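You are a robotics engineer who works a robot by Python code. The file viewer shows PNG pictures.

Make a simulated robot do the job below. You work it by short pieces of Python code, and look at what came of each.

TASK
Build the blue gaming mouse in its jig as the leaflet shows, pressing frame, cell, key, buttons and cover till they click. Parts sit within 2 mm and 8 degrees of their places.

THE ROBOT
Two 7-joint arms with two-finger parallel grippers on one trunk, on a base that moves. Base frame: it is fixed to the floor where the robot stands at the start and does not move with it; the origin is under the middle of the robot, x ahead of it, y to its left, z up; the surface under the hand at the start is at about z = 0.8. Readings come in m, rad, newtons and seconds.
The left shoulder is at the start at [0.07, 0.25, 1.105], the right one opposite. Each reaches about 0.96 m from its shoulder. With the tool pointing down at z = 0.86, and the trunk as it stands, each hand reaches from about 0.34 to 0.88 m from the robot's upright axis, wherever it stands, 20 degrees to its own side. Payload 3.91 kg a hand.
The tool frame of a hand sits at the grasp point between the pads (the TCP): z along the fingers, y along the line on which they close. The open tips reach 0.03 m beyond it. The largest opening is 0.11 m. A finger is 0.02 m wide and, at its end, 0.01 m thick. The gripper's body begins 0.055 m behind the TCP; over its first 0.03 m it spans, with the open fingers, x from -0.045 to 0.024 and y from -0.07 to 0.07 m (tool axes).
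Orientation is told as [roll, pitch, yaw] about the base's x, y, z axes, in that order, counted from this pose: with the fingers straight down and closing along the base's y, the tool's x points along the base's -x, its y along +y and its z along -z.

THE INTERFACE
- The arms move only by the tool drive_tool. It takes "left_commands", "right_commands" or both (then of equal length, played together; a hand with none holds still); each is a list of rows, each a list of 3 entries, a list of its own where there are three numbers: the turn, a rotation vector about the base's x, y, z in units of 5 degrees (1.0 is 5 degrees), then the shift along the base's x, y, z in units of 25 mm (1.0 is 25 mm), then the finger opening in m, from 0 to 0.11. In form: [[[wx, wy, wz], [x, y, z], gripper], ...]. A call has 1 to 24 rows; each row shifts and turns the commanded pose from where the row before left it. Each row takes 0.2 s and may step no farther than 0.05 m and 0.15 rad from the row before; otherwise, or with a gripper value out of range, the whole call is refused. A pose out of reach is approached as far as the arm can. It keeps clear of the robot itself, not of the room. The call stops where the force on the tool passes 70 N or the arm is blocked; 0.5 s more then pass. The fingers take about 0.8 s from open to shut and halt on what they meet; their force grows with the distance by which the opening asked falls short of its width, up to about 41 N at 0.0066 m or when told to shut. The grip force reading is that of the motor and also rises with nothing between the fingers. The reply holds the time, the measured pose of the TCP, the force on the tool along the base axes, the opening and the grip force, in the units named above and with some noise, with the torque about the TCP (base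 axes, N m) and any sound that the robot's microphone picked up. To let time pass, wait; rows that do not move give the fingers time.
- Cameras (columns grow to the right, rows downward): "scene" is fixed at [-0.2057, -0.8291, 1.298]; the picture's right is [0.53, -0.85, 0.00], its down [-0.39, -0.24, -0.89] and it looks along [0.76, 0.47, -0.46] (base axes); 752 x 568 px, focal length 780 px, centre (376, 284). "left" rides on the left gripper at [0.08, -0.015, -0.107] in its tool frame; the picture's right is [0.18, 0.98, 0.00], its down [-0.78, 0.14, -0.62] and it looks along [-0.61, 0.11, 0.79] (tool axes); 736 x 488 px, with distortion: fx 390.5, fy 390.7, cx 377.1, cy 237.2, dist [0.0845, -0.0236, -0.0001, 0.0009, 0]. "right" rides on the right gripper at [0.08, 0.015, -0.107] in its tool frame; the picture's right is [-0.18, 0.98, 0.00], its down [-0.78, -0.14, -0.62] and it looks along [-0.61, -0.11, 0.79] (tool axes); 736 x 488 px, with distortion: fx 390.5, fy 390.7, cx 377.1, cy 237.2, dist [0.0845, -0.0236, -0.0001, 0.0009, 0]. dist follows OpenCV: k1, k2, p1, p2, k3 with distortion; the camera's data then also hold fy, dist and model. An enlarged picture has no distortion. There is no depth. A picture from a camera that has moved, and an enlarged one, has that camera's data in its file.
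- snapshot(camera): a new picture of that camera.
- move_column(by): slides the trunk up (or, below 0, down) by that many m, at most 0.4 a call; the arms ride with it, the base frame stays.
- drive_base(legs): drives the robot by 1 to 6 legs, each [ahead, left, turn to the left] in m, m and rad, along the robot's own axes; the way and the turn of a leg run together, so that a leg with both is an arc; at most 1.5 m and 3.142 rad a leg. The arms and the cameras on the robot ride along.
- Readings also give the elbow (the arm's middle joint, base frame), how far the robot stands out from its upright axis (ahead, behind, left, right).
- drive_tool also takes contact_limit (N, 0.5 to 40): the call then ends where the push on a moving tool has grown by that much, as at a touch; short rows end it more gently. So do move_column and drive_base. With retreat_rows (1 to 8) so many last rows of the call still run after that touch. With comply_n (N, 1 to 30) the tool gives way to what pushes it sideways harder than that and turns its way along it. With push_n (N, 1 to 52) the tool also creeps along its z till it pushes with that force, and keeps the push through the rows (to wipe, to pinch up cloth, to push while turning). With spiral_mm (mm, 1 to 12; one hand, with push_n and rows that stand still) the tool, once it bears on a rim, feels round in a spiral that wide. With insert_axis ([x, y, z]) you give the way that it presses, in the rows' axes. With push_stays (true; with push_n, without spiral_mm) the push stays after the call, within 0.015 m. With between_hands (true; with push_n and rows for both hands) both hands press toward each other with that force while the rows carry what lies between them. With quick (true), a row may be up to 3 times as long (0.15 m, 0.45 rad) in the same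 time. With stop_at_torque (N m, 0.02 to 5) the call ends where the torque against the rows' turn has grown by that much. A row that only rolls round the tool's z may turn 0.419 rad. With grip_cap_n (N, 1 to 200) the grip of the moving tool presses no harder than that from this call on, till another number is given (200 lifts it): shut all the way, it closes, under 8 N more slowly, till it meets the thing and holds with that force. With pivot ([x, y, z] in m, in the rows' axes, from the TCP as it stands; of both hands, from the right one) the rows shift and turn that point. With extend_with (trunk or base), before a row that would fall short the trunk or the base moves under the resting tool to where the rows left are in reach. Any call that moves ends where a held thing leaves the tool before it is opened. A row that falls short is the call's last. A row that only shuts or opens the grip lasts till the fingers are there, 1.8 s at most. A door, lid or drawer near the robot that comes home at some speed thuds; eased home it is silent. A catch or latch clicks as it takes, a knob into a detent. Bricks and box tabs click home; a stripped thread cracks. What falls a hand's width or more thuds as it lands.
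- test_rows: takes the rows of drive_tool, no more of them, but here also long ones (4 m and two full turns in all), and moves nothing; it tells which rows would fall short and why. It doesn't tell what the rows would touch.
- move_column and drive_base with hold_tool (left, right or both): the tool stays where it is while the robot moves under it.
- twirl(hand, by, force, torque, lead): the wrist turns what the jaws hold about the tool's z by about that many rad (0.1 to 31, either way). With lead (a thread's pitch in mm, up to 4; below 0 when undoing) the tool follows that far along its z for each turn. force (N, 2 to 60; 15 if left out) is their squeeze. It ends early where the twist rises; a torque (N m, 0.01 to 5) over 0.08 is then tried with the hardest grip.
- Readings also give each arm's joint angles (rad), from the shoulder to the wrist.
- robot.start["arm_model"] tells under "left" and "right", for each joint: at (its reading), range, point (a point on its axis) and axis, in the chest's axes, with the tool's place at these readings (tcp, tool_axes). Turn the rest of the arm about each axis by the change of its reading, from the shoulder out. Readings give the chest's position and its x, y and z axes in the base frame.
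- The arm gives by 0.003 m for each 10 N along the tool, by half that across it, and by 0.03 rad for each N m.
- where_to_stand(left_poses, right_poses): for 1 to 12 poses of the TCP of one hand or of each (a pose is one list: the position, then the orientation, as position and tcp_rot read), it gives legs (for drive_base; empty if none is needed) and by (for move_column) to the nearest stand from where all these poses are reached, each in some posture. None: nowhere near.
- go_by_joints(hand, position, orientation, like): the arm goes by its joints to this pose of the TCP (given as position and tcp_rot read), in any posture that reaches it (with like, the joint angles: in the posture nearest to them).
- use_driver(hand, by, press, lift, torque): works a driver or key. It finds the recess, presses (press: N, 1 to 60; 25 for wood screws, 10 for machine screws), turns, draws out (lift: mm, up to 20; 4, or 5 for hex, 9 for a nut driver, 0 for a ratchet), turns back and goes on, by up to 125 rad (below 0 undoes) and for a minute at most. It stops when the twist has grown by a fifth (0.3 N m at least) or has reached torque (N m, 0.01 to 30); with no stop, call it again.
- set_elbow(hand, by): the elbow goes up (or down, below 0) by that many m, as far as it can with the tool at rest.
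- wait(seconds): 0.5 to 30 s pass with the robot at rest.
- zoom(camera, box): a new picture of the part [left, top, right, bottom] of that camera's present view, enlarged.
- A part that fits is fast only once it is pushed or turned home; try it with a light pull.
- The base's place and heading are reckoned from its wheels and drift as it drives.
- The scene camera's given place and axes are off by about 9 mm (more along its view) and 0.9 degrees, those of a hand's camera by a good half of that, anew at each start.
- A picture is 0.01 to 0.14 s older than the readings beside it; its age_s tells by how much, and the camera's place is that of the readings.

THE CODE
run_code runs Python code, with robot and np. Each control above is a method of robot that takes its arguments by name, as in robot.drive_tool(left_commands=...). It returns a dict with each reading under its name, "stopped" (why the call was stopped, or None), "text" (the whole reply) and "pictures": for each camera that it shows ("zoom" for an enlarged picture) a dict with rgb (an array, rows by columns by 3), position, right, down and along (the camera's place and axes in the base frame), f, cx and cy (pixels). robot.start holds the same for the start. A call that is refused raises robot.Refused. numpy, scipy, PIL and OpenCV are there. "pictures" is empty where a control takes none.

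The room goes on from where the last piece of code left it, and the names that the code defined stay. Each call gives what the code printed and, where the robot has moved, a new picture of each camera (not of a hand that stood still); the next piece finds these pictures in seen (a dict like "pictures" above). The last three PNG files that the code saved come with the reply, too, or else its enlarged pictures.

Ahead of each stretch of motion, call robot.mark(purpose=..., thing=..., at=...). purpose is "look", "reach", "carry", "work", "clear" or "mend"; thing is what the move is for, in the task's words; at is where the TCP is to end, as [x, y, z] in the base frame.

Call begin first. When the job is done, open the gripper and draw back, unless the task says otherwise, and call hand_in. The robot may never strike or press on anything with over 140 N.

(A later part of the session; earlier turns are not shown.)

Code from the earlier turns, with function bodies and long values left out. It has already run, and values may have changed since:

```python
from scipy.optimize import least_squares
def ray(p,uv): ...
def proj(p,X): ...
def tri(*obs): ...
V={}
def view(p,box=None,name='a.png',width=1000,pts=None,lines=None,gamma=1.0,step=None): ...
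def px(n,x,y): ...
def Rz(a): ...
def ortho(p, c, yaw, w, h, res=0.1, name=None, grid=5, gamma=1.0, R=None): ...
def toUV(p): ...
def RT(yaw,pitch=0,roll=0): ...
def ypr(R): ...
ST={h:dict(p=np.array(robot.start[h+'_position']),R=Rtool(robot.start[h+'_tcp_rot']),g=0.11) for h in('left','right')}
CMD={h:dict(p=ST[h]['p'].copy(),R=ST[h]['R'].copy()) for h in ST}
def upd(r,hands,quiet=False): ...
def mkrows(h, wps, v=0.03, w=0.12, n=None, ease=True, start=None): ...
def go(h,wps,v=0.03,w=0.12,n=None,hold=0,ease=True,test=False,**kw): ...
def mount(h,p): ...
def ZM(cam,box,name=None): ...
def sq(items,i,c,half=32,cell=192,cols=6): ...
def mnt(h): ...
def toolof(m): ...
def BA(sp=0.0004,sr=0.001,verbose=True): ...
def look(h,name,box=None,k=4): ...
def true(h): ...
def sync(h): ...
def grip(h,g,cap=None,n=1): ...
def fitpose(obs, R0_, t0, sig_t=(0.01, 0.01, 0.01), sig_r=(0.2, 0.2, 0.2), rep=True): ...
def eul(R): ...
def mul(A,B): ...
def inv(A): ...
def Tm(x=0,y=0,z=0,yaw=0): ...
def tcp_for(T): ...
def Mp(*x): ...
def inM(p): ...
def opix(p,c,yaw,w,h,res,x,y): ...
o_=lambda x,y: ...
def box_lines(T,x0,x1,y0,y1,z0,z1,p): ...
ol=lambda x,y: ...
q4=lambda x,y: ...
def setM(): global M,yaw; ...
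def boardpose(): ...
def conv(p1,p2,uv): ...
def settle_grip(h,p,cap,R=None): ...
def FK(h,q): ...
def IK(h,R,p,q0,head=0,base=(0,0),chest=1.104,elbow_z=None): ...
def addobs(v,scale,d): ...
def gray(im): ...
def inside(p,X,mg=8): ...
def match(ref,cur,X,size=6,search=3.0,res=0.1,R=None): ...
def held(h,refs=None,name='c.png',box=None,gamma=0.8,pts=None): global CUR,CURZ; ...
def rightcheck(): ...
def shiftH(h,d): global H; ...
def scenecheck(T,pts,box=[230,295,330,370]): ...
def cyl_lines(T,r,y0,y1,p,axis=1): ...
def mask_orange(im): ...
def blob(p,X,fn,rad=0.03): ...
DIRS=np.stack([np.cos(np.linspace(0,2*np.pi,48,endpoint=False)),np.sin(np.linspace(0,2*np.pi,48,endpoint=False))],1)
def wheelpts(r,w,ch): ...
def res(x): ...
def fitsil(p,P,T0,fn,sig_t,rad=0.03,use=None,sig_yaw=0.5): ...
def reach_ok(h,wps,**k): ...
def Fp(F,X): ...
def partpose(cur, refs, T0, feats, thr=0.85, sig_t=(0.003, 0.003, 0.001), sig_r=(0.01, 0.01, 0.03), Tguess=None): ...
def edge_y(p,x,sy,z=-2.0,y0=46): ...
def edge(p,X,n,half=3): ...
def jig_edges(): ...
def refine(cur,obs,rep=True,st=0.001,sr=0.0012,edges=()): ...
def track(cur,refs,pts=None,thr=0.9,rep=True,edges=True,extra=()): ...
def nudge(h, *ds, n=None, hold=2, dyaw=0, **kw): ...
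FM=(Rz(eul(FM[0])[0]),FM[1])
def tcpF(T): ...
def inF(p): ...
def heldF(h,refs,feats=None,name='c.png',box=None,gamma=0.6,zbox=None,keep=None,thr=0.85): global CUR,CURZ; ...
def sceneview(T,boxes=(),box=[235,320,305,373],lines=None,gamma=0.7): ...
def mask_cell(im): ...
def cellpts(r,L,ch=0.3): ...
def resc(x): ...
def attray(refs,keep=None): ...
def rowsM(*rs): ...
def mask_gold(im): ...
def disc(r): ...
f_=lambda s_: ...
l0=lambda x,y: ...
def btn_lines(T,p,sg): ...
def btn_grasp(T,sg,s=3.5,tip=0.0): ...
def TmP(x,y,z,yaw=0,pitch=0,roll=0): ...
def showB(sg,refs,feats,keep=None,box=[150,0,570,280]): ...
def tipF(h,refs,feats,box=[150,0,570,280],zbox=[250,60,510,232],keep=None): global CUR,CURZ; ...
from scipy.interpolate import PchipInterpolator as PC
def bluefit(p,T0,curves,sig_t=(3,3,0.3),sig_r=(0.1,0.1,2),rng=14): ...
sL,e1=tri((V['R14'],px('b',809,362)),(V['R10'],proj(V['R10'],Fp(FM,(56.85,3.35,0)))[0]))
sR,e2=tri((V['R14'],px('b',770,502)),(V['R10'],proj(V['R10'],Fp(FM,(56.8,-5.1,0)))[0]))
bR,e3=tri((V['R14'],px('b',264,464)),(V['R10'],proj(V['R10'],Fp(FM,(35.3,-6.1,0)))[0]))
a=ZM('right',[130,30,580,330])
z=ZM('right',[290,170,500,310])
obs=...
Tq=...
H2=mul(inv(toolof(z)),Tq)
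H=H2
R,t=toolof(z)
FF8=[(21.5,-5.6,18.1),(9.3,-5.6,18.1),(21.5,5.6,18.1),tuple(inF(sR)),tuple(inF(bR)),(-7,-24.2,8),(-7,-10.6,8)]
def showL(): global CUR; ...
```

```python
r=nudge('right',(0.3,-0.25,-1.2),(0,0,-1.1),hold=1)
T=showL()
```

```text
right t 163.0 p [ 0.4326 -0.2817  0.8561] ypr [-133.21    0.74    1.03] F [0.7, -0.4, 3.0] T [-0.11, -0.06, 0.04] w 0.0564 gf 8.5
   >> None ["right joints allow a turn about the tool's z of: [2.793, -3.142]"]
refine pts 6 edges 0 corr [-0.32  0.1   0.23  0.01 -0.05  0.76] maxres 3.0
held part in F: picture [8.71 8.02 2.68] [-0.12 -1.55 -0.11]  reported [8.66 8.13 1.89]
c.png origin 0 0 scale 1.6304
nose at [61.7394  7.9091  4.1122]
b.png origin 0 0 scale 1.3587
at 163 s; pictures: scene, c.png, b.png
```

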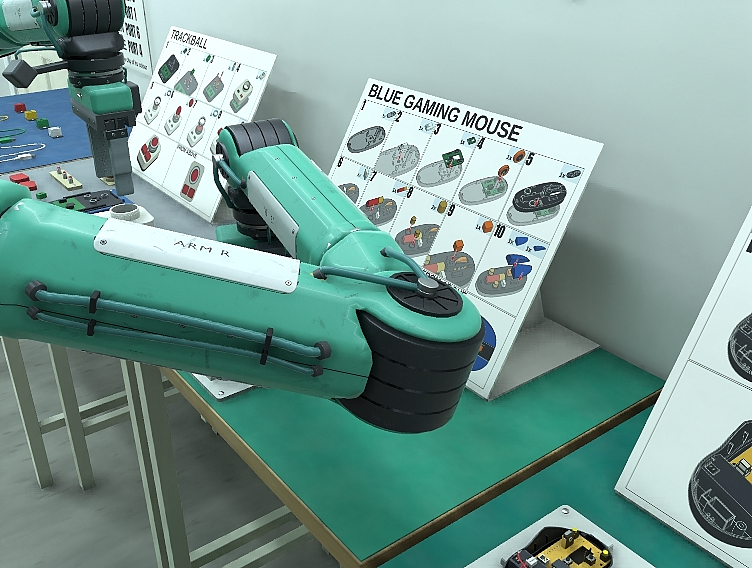

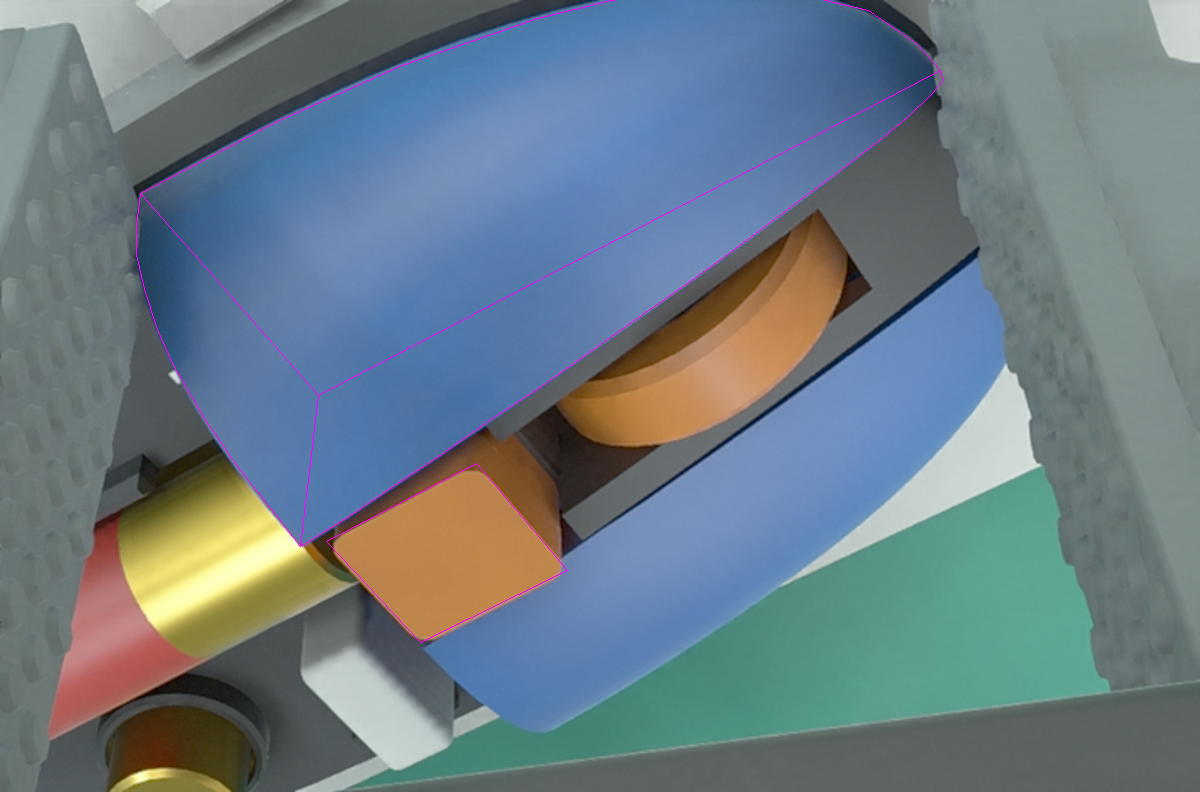

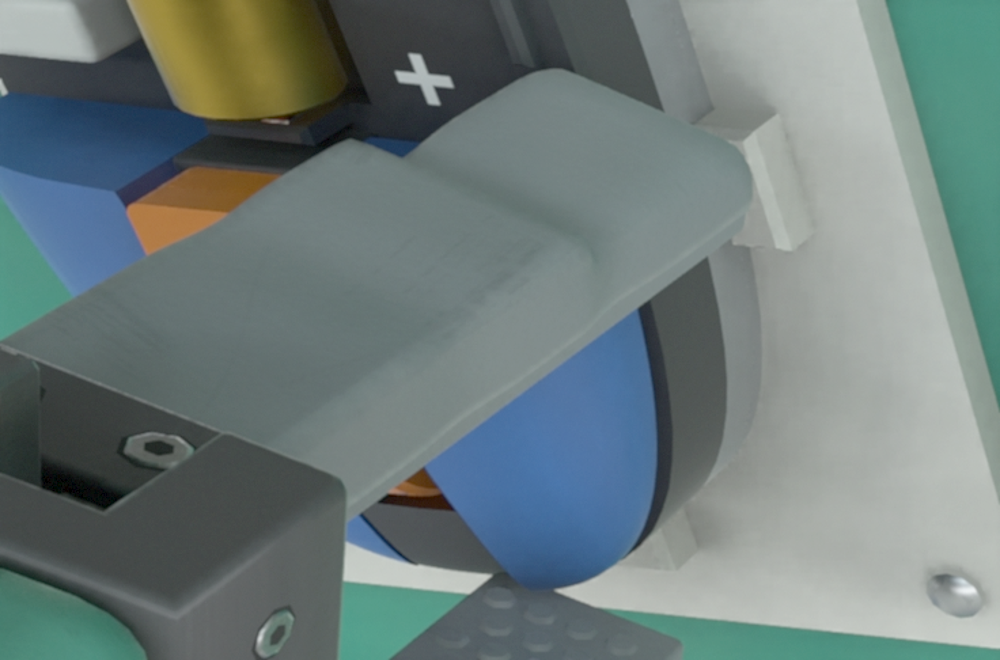

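```python
robot.mark(purpose='clear',thing='left button',at=(CMD['right']['p']+[0,0,0.018]).tolist())
r=robot.drive_tool(right_commands=rowsM(((0,0,0.3),0.0615),((0,0,2.0),0.0615)));ST['right']['g']=0.0615;upd(r,['right'])
T=showL();z=CUR
view(z,None,'c.png',1200,gamma=0.6,lines=btn_lines(mul(FM,Tm(8.45,7.6,0)),z,1))
```

```text
right t 164.0 p [ 0.4325 -0.2816  0.8561] ypr [-133.16    0.97    0.46] F [-0.2, 0.3, 0.6] T [-0.01, -0.02, -0.03] w 0.0617 gf 0.0
   >> None ["right joints allow a turn about the tool's z of: [2.793, -3.142]"]
refine pts 6 edges 0 corr [-0.23  0.14  0.84  1.57 -1.42  0.65] maxres 0.8
held part in F: picture [8.42 8.28 2.43] [-0.15 -1.16  0.17]  reported [6.39 9.14 1.75]
c.png origin 0 0 scale 1.6304
nose at [61.4593  8.1378  3.5065]
b.png origin 0 0 scale 1.3587
c.png origin 0 0 scale 1.6304
at 164 s; pictures: scene, right, b.png, c.png
```

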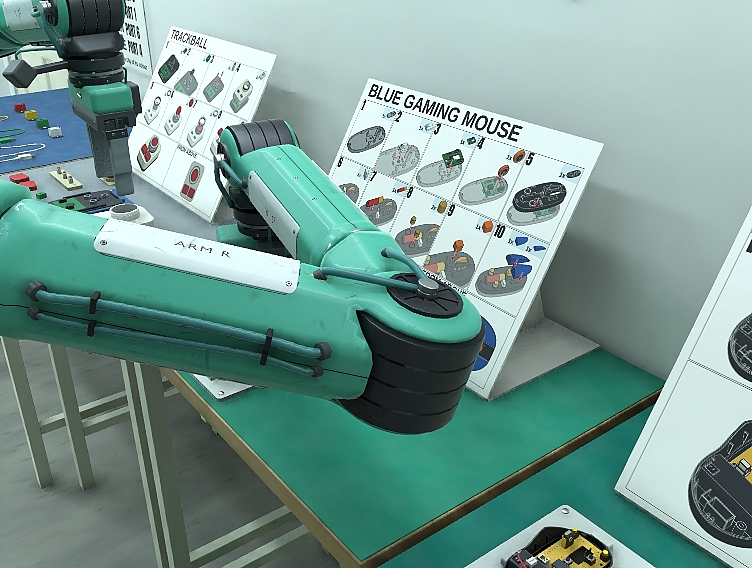

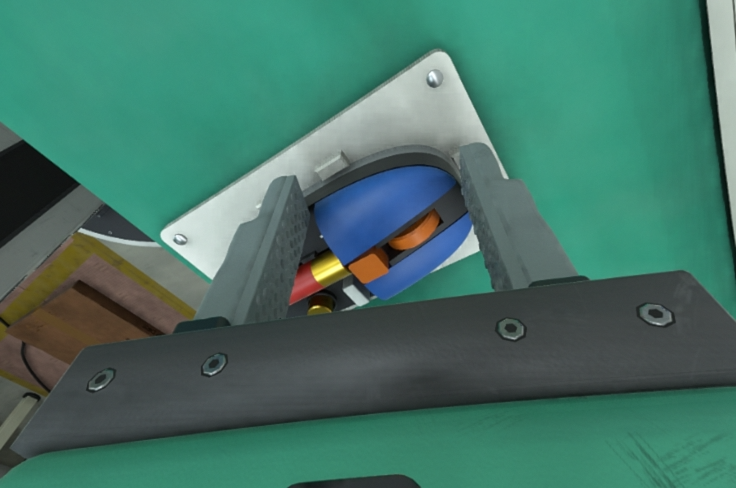

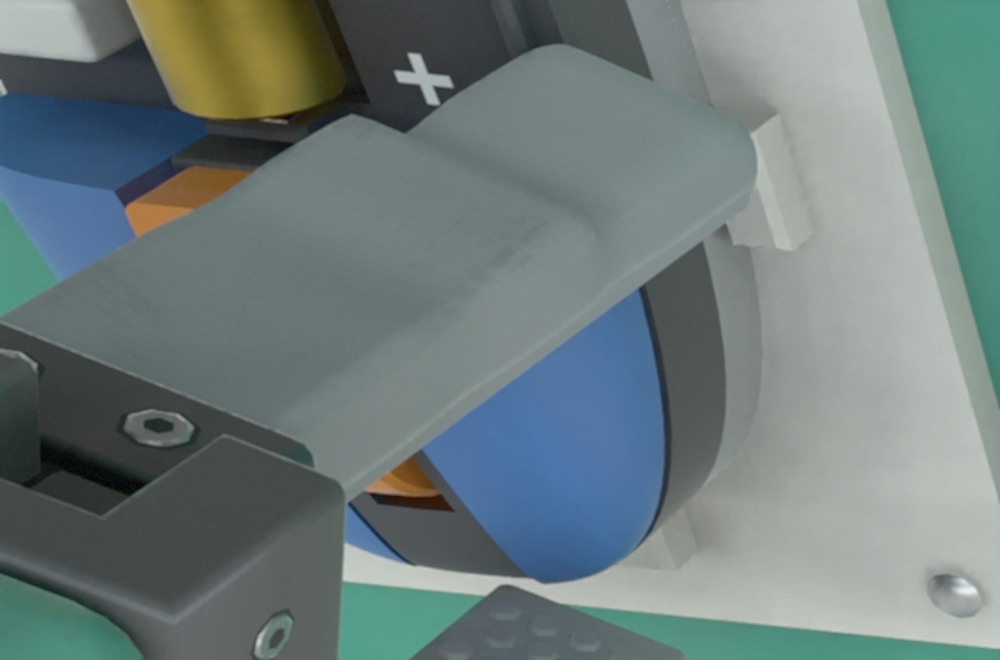

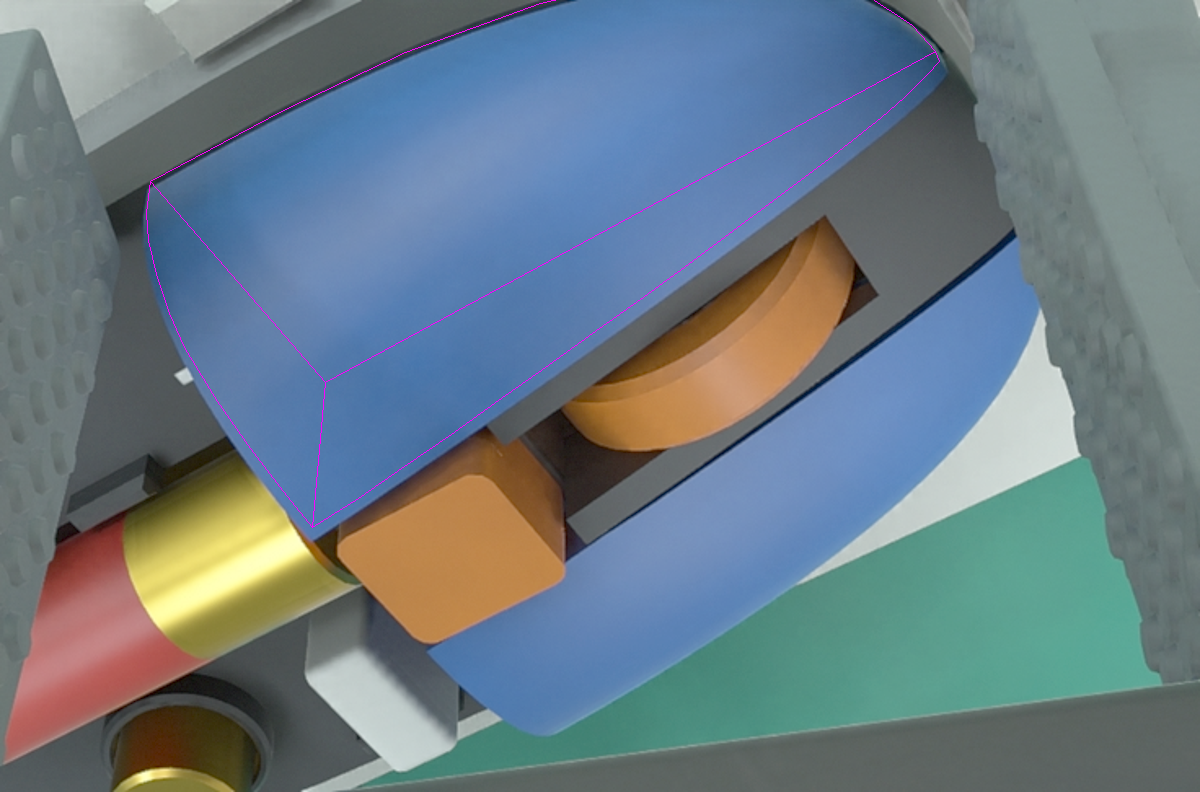

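```python
l=ZM('left',[0,60,210,200]);FF9=[(1.9,14,0),(-39.5,14.2,0),(-11,26,2),(-29.5,22,2.7),(-20,22,2.7)]
ex=[(Fp(FM,(8.45,-7.6,17.5)),None),(sL,None),(sR,None)]
lz=ZM('left',[0,110,135,200])
def l2(q): o,d=ray(lz,q);return proj(l,o+d*0.3)[0]
ex=[(Fp(FM,(8.45,-7.6,17.5)),l2(px('b',115,191))),(sL,l2(px('b',451,513))),(sR,l2(px('b',381,504)))]
print(track(l,['R12','R14'],[Fp(FM,X) for X in FF9],thr=0.8,edges=False,extra=ex))
lz.update({k:l[k] for k in('position','right','down','along')});V['L16']=l
T0=mul(FM,Tm(8.45,7.6,1))
Tq=fitpose([(z,(0,0,17.5),px('c',314,541)),(z,(0,22,0),px('c',149,188)),(z,(53.05,0,1.4),px('c',946,72)),(lz,(53.05,0,1.4),px('b',545,584))],*T0,sig_t=(.003,.003,.003),sig_r=(.2,.2,.2))
T=mul(inv(FM),Tq);print(T[1]*1000,eul(T[0]),'C',Fp(T,(0,22,0))*1000,'D',Fp(T,(53.05,0,0))*1000)
view(lz,None,'b.png',1400,gamma=0.6,lines=btn_lines(Tq,lz,1)+[btn_lines(mul(FM,Tm(8.45,7.6,0)),lz,1)[2]])
z2=ZM('right',[290,140,500,280]);z2.update({k:z[k] for k in('position','right','down','along')})
view(z2,None,'c.png',1400,gamma=0.5,lines=btn_lines(Tq,z2,1))
```

```text
refine pts 4 edges 0 corr [ 0.56  0.06  0.03  0.1   0.77 -0.53] maxres 1.8
[(0.42, -1.62)]
fit t [ 0.4018 -0.2859  0.8259] ypr [-22.16   1.15   0.94] res [-0.  -0.6 -0.3  0.5  0.4  0.4  0.4 -0.1]
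[8.5615 8.1388 1.8741] [-1.24  1.15  0.94] C [ 9.0457 30.1305  2.2341] D [61.5883  6.9889  0.8068]
b.png origin 0 0 scale 1.9022
c.png origin 0 0 scale 1.9022
at 164 s; pictures: b.png, c.png
```

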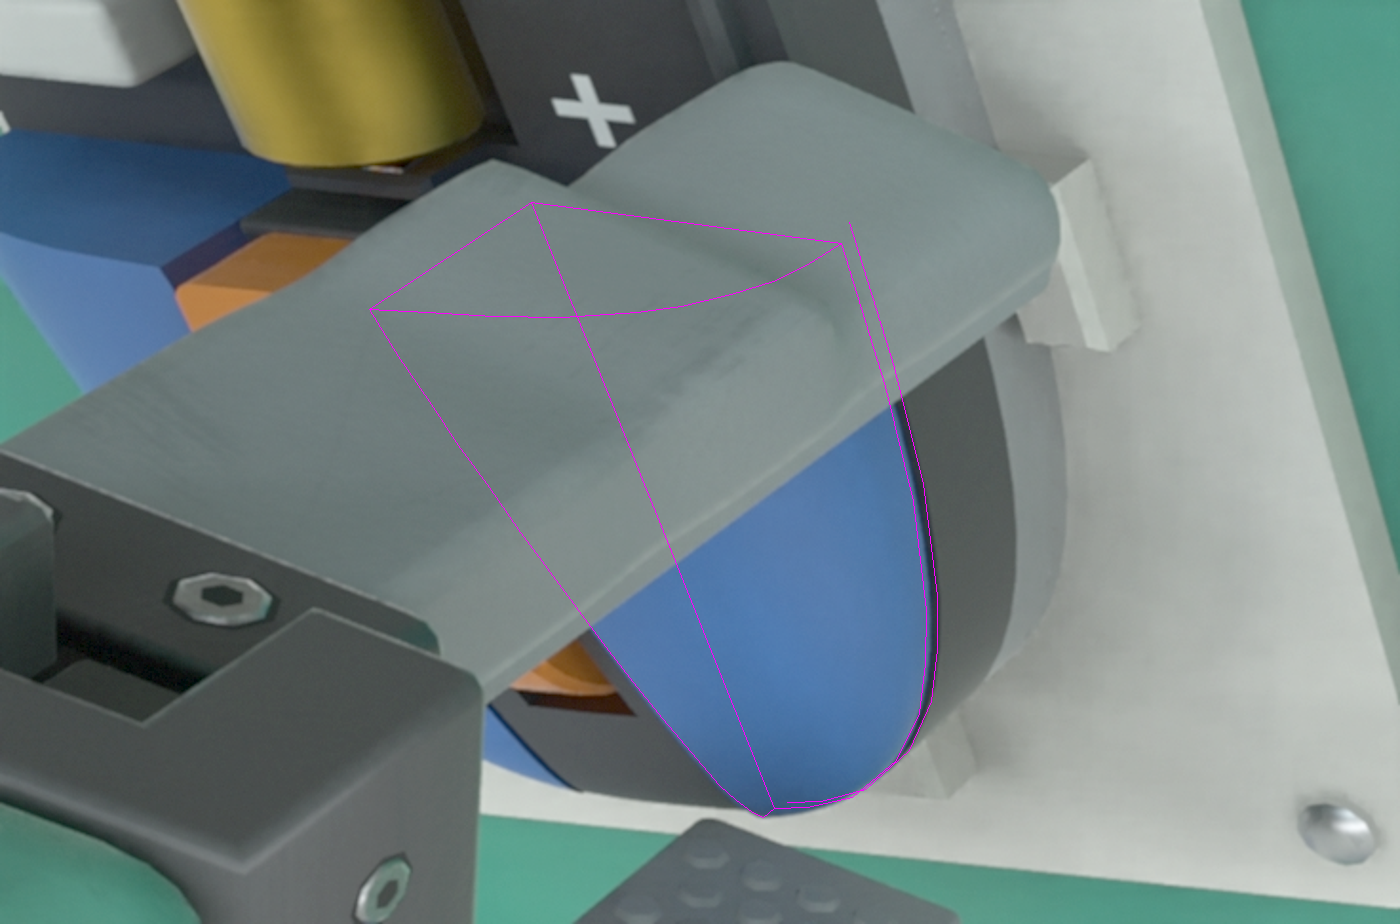

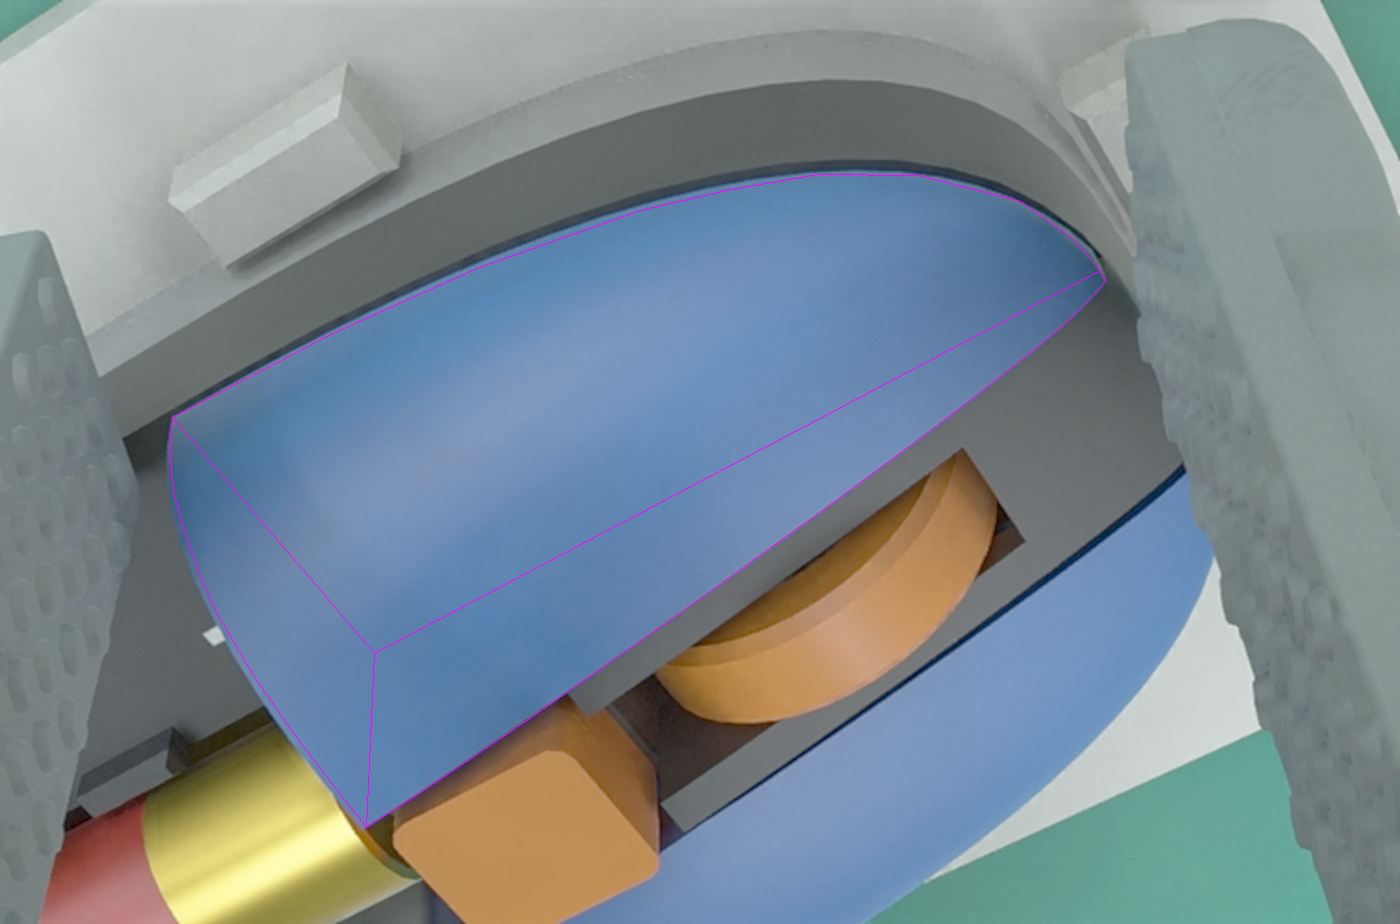

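```python
p0=CMD['right']['p'].copy();pp=Fp(FM,(29.5,19.5,30+14.0));Rp=RT(-133.2)
wps=[(p0+FM[0]@[0.0003,0.0008,0.005],None,None,0.005),(p0+FM[0]@[0,0.001,0.018],None,None,0.01),((p0+pp)/2*[1,1,0]+[0,0,pp[2]+0.0105],Rp,0.03,0.004),(pp+[0,0,0.007],None,0.0,0.003)]
reach_ok('right',wps)
robot.mark(purpose='reach',thing='left button',at=pp.tolist())
r=go('right',wps,hold=1,grip_cap_n=15)
l=ZM('left',[0,60,210,200]);print(track(l,['L16'],[Fp(FM,X) for X in FF9+[(8.45,-7.6,17.5),(-0.6,-10.5,8)]],thr=0.8,edges=False))
lz=ZM('left',[0,110,135,200]);lz.update({k:l[k] for k in('position','right','down','along')})
q=tipF('right',['R15','R14','L16'],FF8+FF9+[(-2,26,2),(-57,0,2)],box=[170,60,590,340],zbox=[250,110,510,282],keep='R16')
view(lz,None,'b.png',1200,gamma=0.6,lines=btn_lines(Tq,lz,1)[1:])
```

```text
right t 168.5 p [ 0.4246 -0.2824  0.8747] ypr [-132.75    0.      0.23] F [0.5, -0.5, -1.4] T [0.01, -0.01, -0.02] w 0.0 gf 0.1
   >> None ["right joints allow a turn about the tool's z of: [2.793, -3.142]"]
refine pts 6 edges 0 corr [ 0.4   0.05 -0.01 -0.03  0.74 -0.46] maxres 0.5
[(0.66, -1.26), (0.6, -1.21), (0.62, -1.22), (0.57, -1.23), (0.69, -1.34), (0.64, -1.19)]
refine pts 2 edges 0 corr [-0.22 -0.29 -0.31  1.31 -0.41  0.89] maxres 0.5
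tip in F [29.86 18.65 21.65] [-132.87   -0.01    0.19]
c.png origin 0 0 scale 1.4946
b.png origin 0 0 scale 1.6304
at 169 s; pictures: scene, right, c.png, b.png
```

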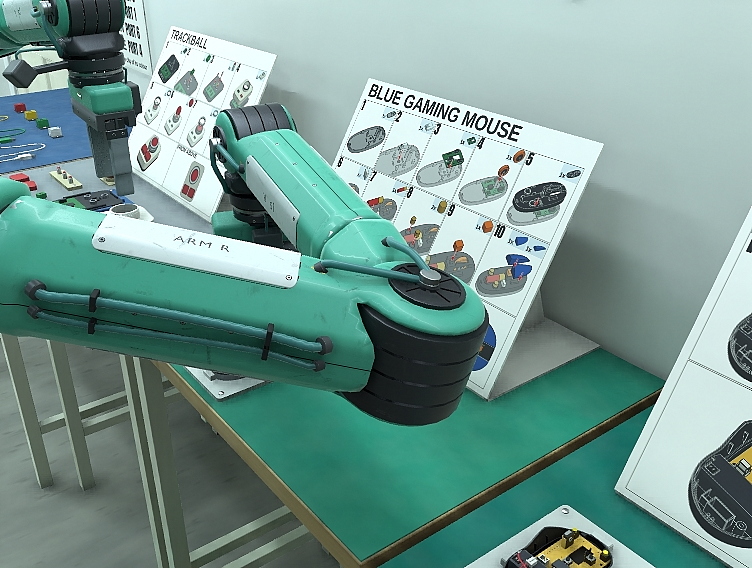

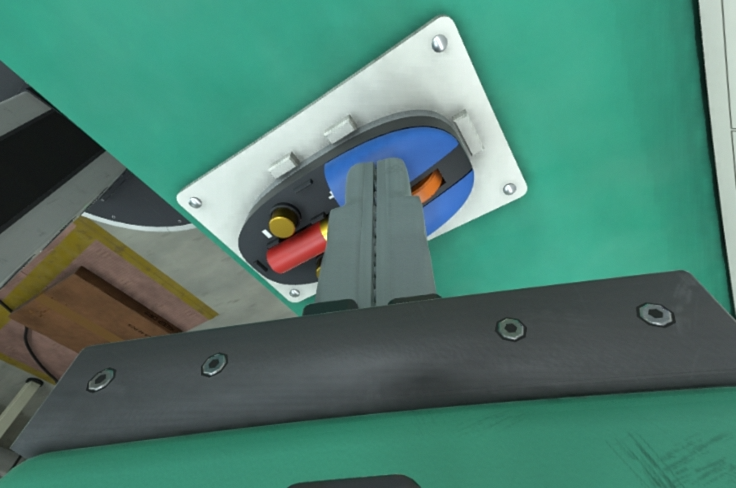

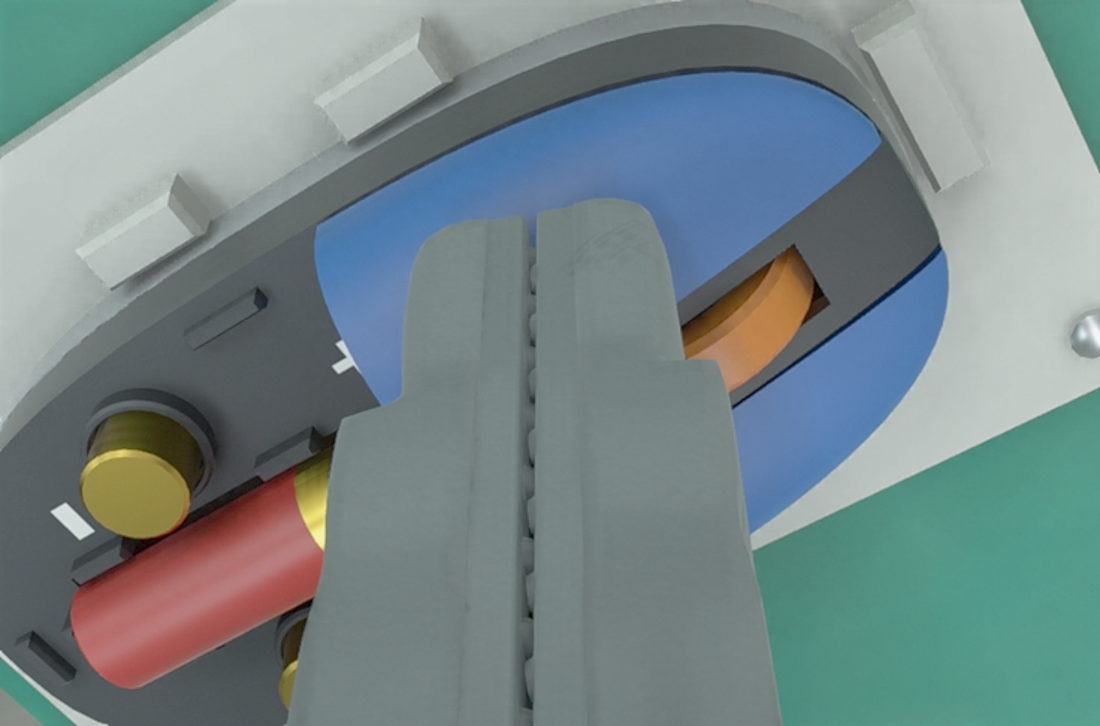

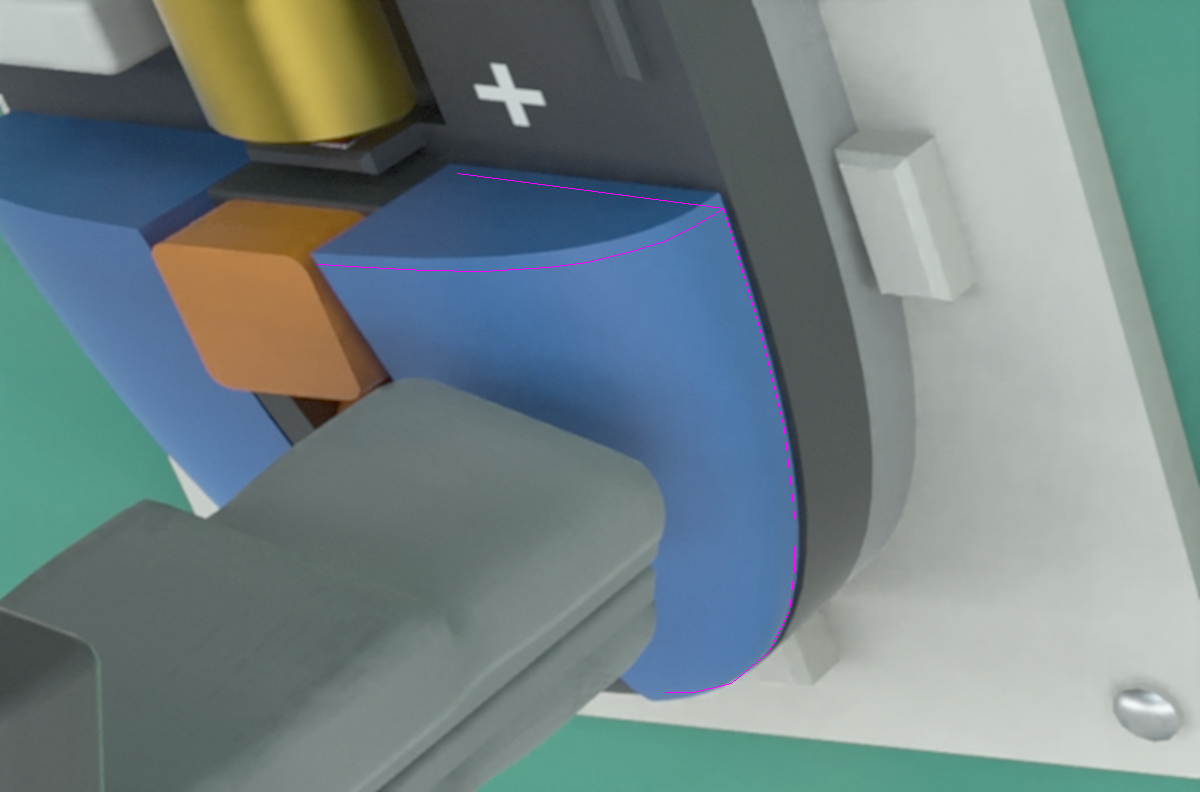

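```python
robot.mark(purpose='work',thing='left button',at=pp.tolist())
r=nudge('right',(-0.3,0.8,-4),(0,0,-3.5),(0,0,-3),(0,0,-2.5),(0,0,-2),hold=1,contact_limit=18)
l=ZM('left',[0,60,210,200]);print(track(l,['L16'],[Fp(FM,X) for X in FF9+[(8.45,-7.6,17.5),(-0.6,-10.5,8)]],thr=0.8,edges=False))
lz=ZM('left',[0,110,135,200]);lz.update({k:l[k] for k in('position','right','down','along')})
q=tipF('right',['R16'],FF8+FF9+[(-2,26,2),(-57,0,2)],box=[170,60,590,340],zbox=[250,110,510,282])
view(lz,None,'b.png',1200,gamma=0.6,lines=btn_lines(mul(FM,Tm(8.45,7.6,0)),lz,1)[1:])
```

```text
right t 170.1 p [ 0.4245 -0.2806  0.8684] ypr [-132.75    0.      0.23] F [1.8, -0.5, 2.9] T [-0.05, -0.03, -0.02] w 0.0 gf 0.0
   >> stopped in row 6 (right hand): the force on the tool changed by as much as was asked; the commanded pose now lies on the row's line, as far along as the tool got ["right joints allow a turn about the tool's z of: [2.793, -3.142]", 'heard: snap', "stopped in row 6 (right hand): the force on the tool changed by as much as was asked; the commanded pose now lies on the row's line, as far along as the tool got"]
refine pts 6 edges 0 corr [ 0.23  0.19  0.14 -0.15  0.58 -0.14] maxres 2.1
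[(0.43, -0.87), (0.41, -0.77), (0.39, -0.68), (0.93, -0.59), (0.44, -1.0), (0.54, -0.31)]
refine pts 8 edges 0 corr [ 0.12  0.3   1.94  0.89 -1.34  0.76] maxres 2.7
tip in F [29.71 20.5  14.75] [-132.75   -0.05    0.25]
c.png origin 0 0 scale 1.4946
b.png origin 0 0 scale 1.6304
at 170 s; pictures: scene, right, c.png, b.png
```

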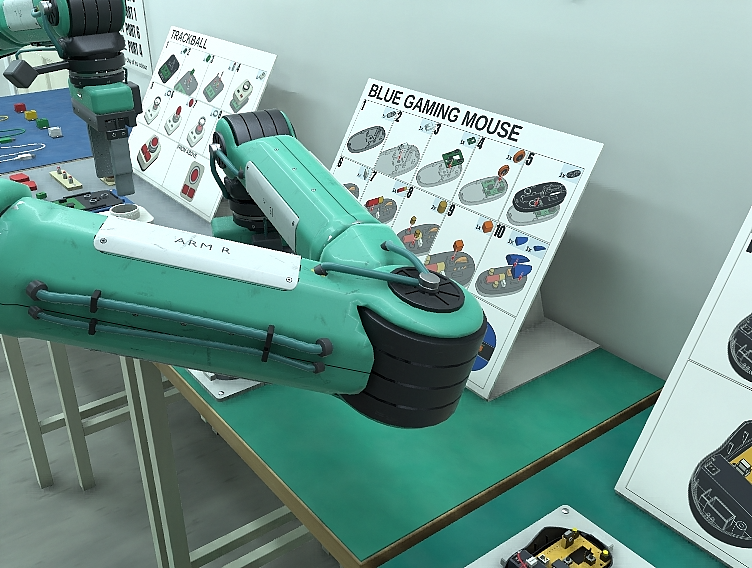

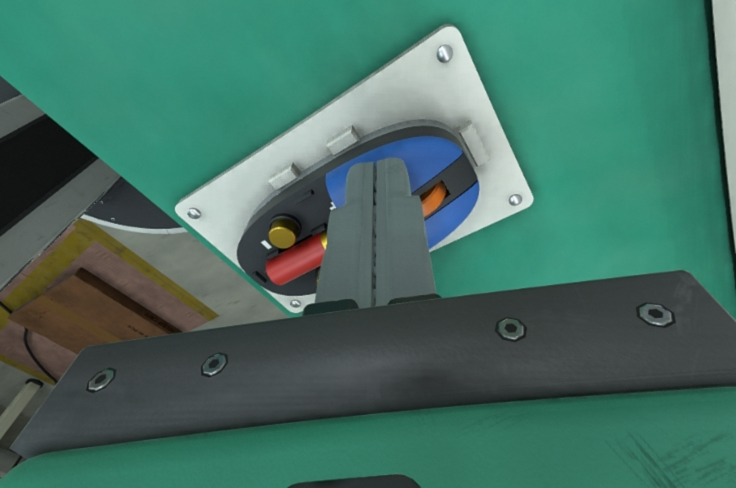

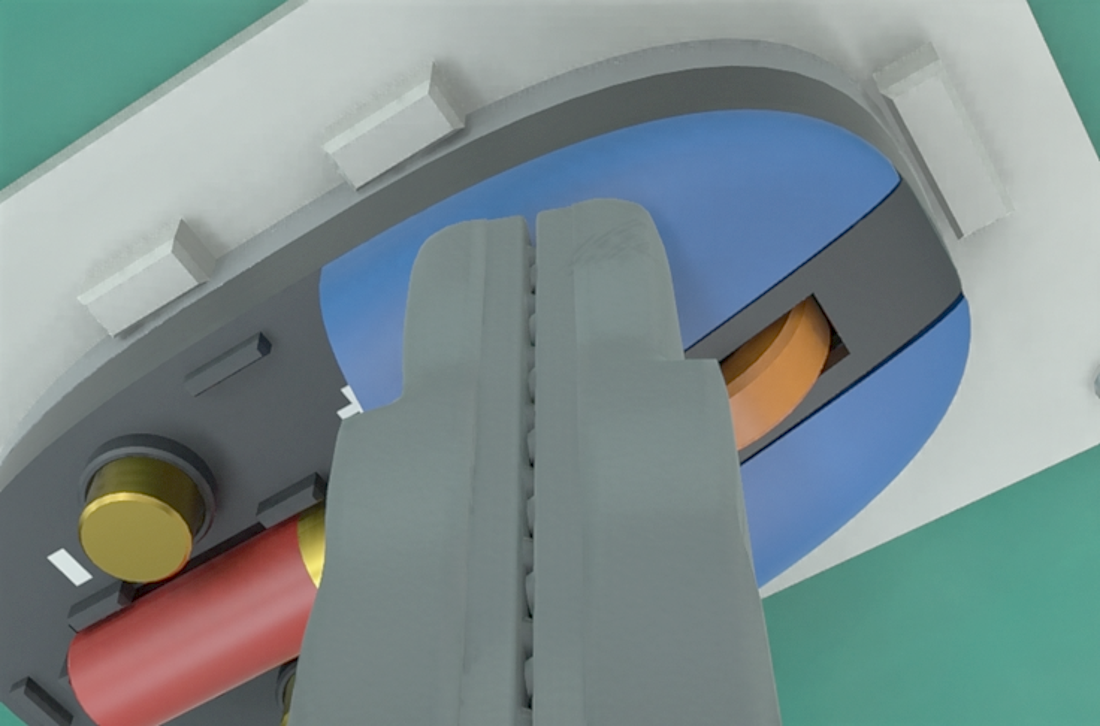

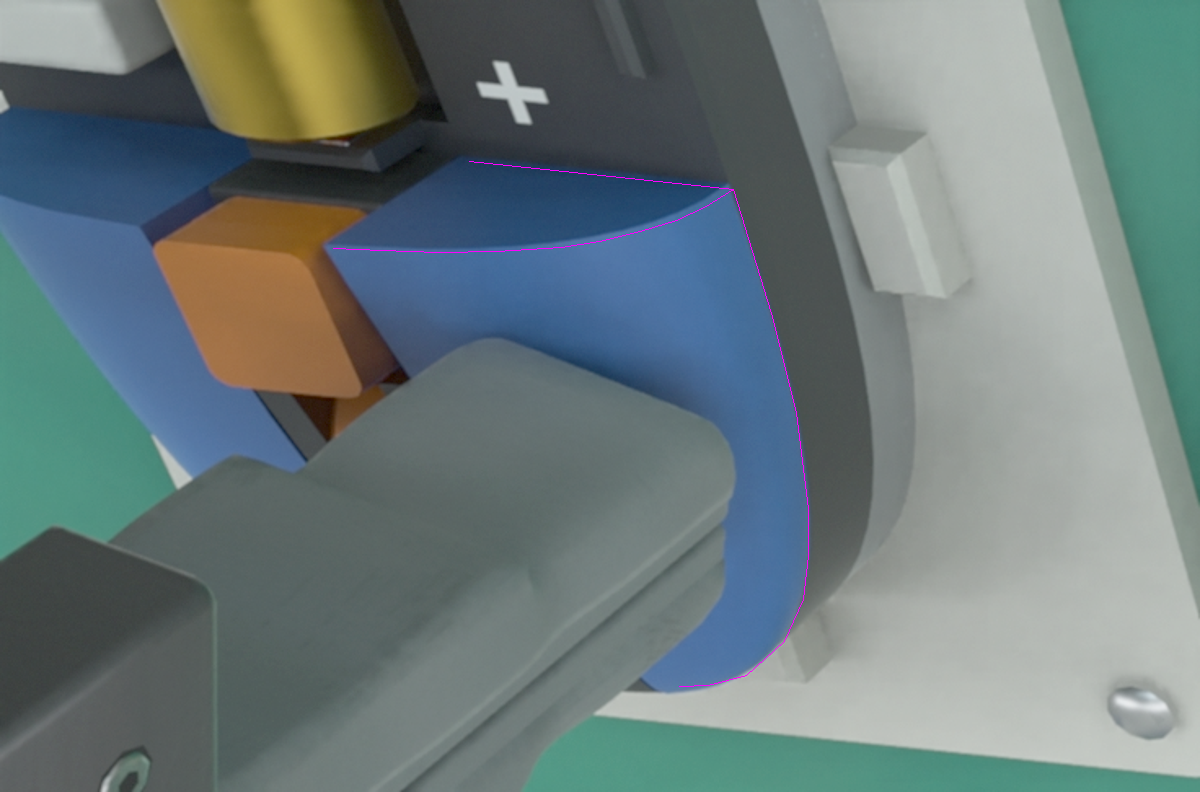

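```python
V['L17m']=l
c=ZM('left',[220,45,430,185]);c.update({k:l[k] for k in('position','right','down','along')});V['L17c']=c
view(c,None,'a.png',1200,gamma=0.7)
view(V['S7c'],None,'b.png',1100,gamma=0.7)
ortho(c,np.array([0.435,-0.12,0.7997]),0,110,90,0.1,'c.png',grid=5,gamma=0.7);print(c['position'])
```

```text
a.png origin 0 0 scale 1.6304
b.png origin 0 0 scale 1.4628
[ 0.3426 -0.017   1.1097]
at 170 s; pictures: a.png, b.png, c.png
```

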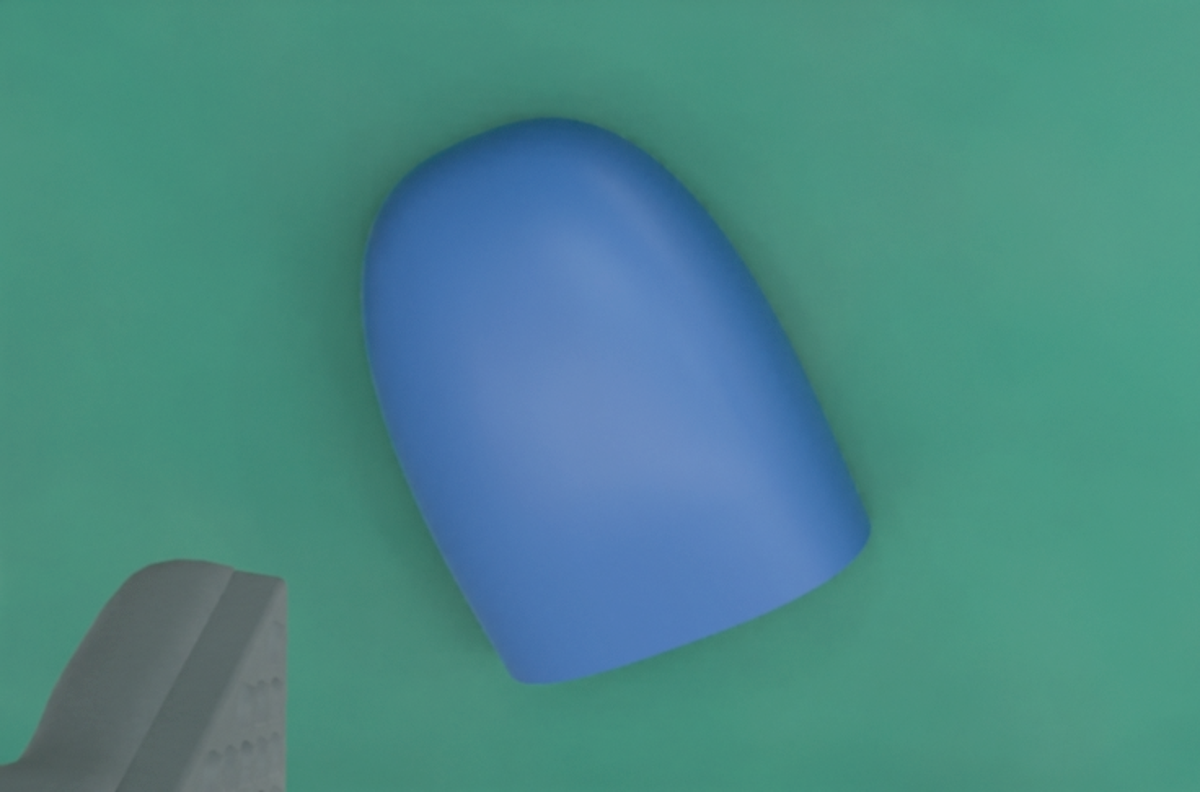

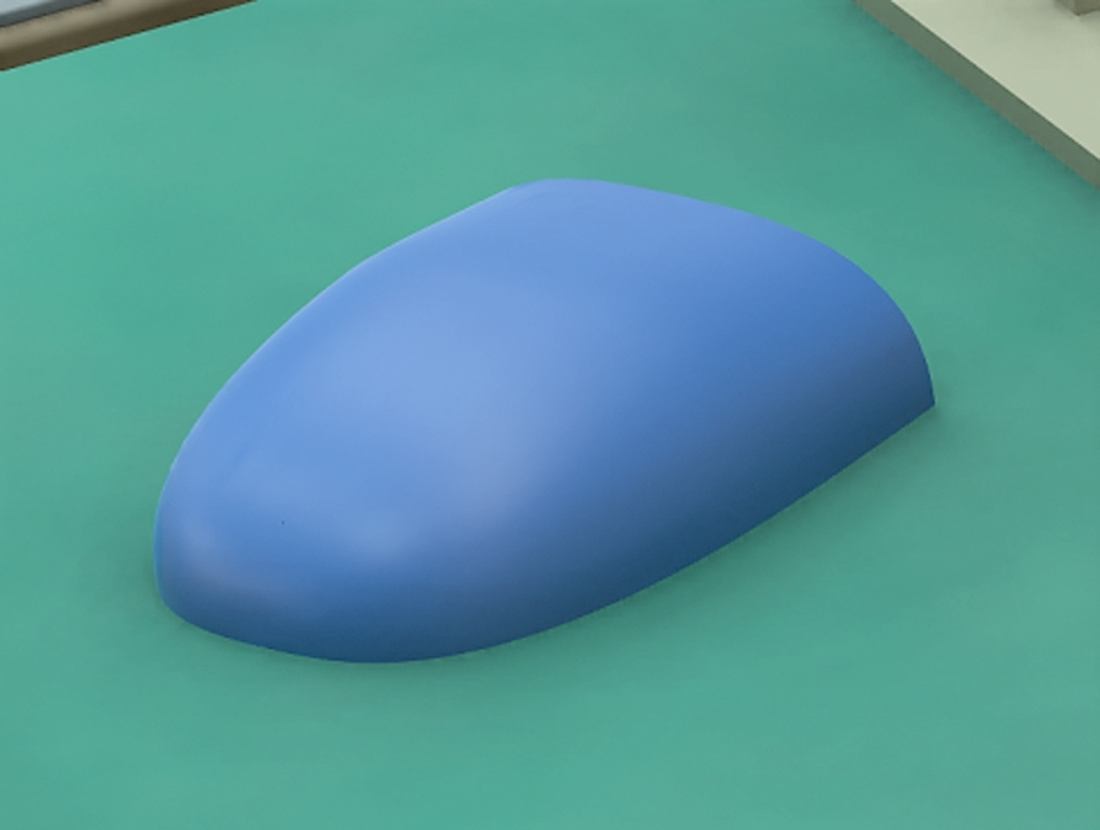

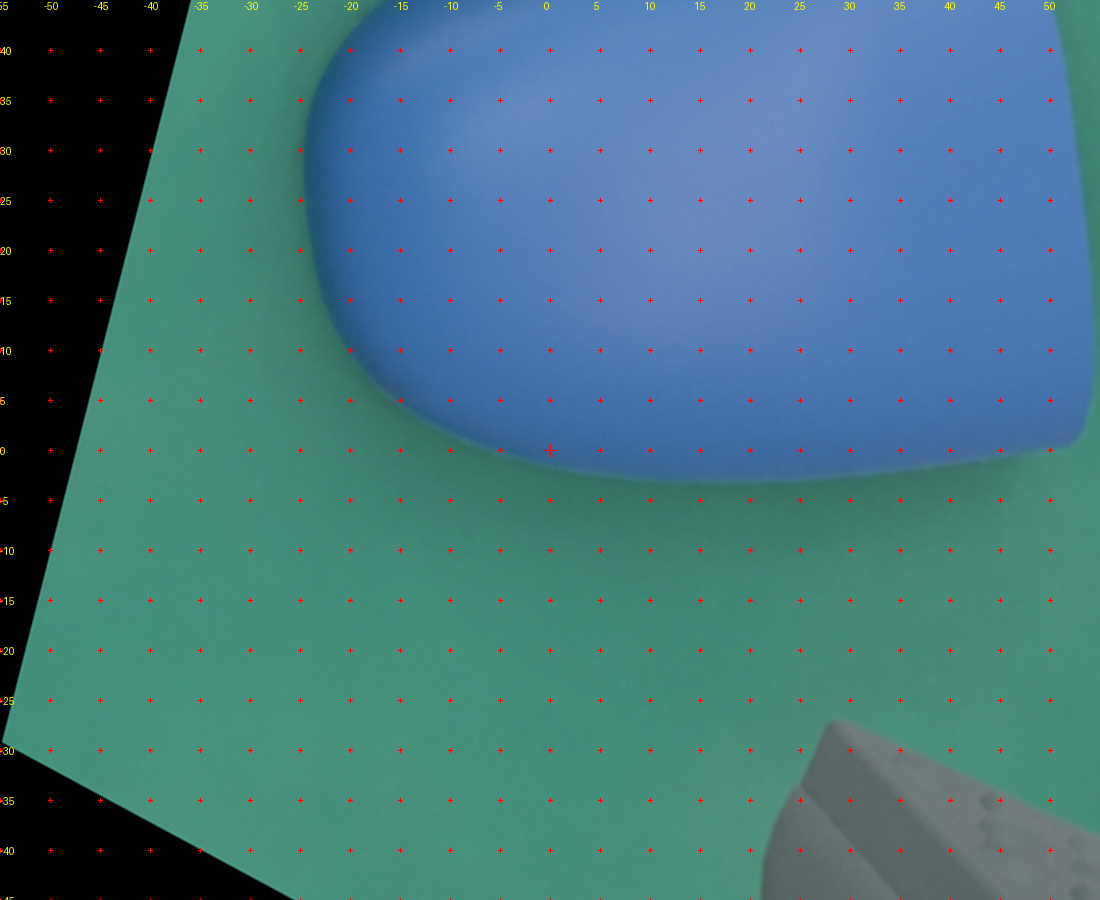

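```python
def mask_blue(im):
    im=im.astype(float);return (im[...,2]>1.12*im[...,1])&(im[...,2]>1.3*im[...,0])
def wx(x,a_=62.0,b_=29.5,p_=2.8): return b_*(1-np.abs(x/a_)**p_)**(1/p_)
print([round(float(wx(x)),1) for x in (30,40,45,50,55,59.3,61.5)])
KX=np.array([-61.6,-58,-50,-38,-22,-8,8.3]);KH=np.array([3,9,15,19.5,21.5,20.5,17.75])
def dome(kh=KH,xf=7.6,p_=2.8,q=2.6):
    xs=np.r_[-61.6+(xf+61.6)*np.linspace(0,1,50)**1.8];ph=np.linspace(0,np.pi,61)
    cy=np.sign(np.cos(ph))*np.abs(np.cos(ph))**(2/q);sz=np.abs(np.sin(ph))**(2/q)
    return np.stack([np.repeat(xs,61),np.outer(wx(xs,p_=p_),cy).ravel(),np.outer(PC(KX,kh)(xs),sz).ravel()],1)
c0=np.array([0.472,-0.086,0.7997]);vs=[V['L17c'],V['S7c']]
SL=[(blob(p,c0-[0.027,0,0],mask_blue,0.06)@DIRS.T).max(0)+0.5 for p in vs]
def res(x):
    P=dome(np.r_[x[3:9],17.75],x[9],x[10])/1000@Rz(x[2]).T+c0+[x[0]/1000,x[1]/1000,0]
    return np.concatenate([(proj(p,P+(k*x[11:14]/1000))@DIRS.T).max(0)-s_ for k,(p,s_) in enumerate(zip(vs,SL))]+[(x[3:9]-KH[:6])/3,x[11:14]/0.5,[(x[9]-7.6)/0.5,(x[10]-2.8)/0.05]])
s_=least_squares(res,np.r_[0,0,6,KH[:6],7.6,2.8,0,0,0]);print(s_.x.round(2),np.abs(s_.fun[:96]).mean())
KH=np.r_[s_.x[3:9],17.75];XF=s_.x[9];PD=dome(KH,XF,s_.x[10]);TC=(Rz(s_.x[2]),c0+[s_.x[0]/1000,s_.x[1]/1000,0]);print(TC[1])
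from scipy.spatial import ConvexHull
def cov_lines(T,p):
    q=proj(p,PD/1000@T[0].T+T[1]);h=ConvexHull(q).vertices;G=q.reshape(50,61,2)
    return [q[np.r_[h,h[0]]],G[-1],np.r_[G[::-1,0],G[:,-1]]]
view(vs[0],None,'a.png',1200,gamma=0.7,lines=cov_lines(TC,vs[0]));view(vs[1],None,'b.png',1000,gamma=0.7,lines=cov_lines(TC,vs[1]))
view(V['S7m'],None,'c.png',1200,gamma=0.7,lines=cov_lines(FM,V['S7m']))
```

```text
[28.1, 26.1, 24.5, 22.2, 18.8, 13.7, 7.6]
[ 0.35 -3.85  7.08  3.02  8.89 14.61 18.42 20.65 20.48  7.48  2.81  0.47  0.49 -0.63] 0.5636421992010646
[ 0.4724 -0.0898  0.7997]
a.png origin 0 0 scale 1.6304
b.png origin 0 0 scale 1.3298
c.png origin 0 0 scale 1.5957
at 170 s; pictures: a.png, b.png, c.png
```

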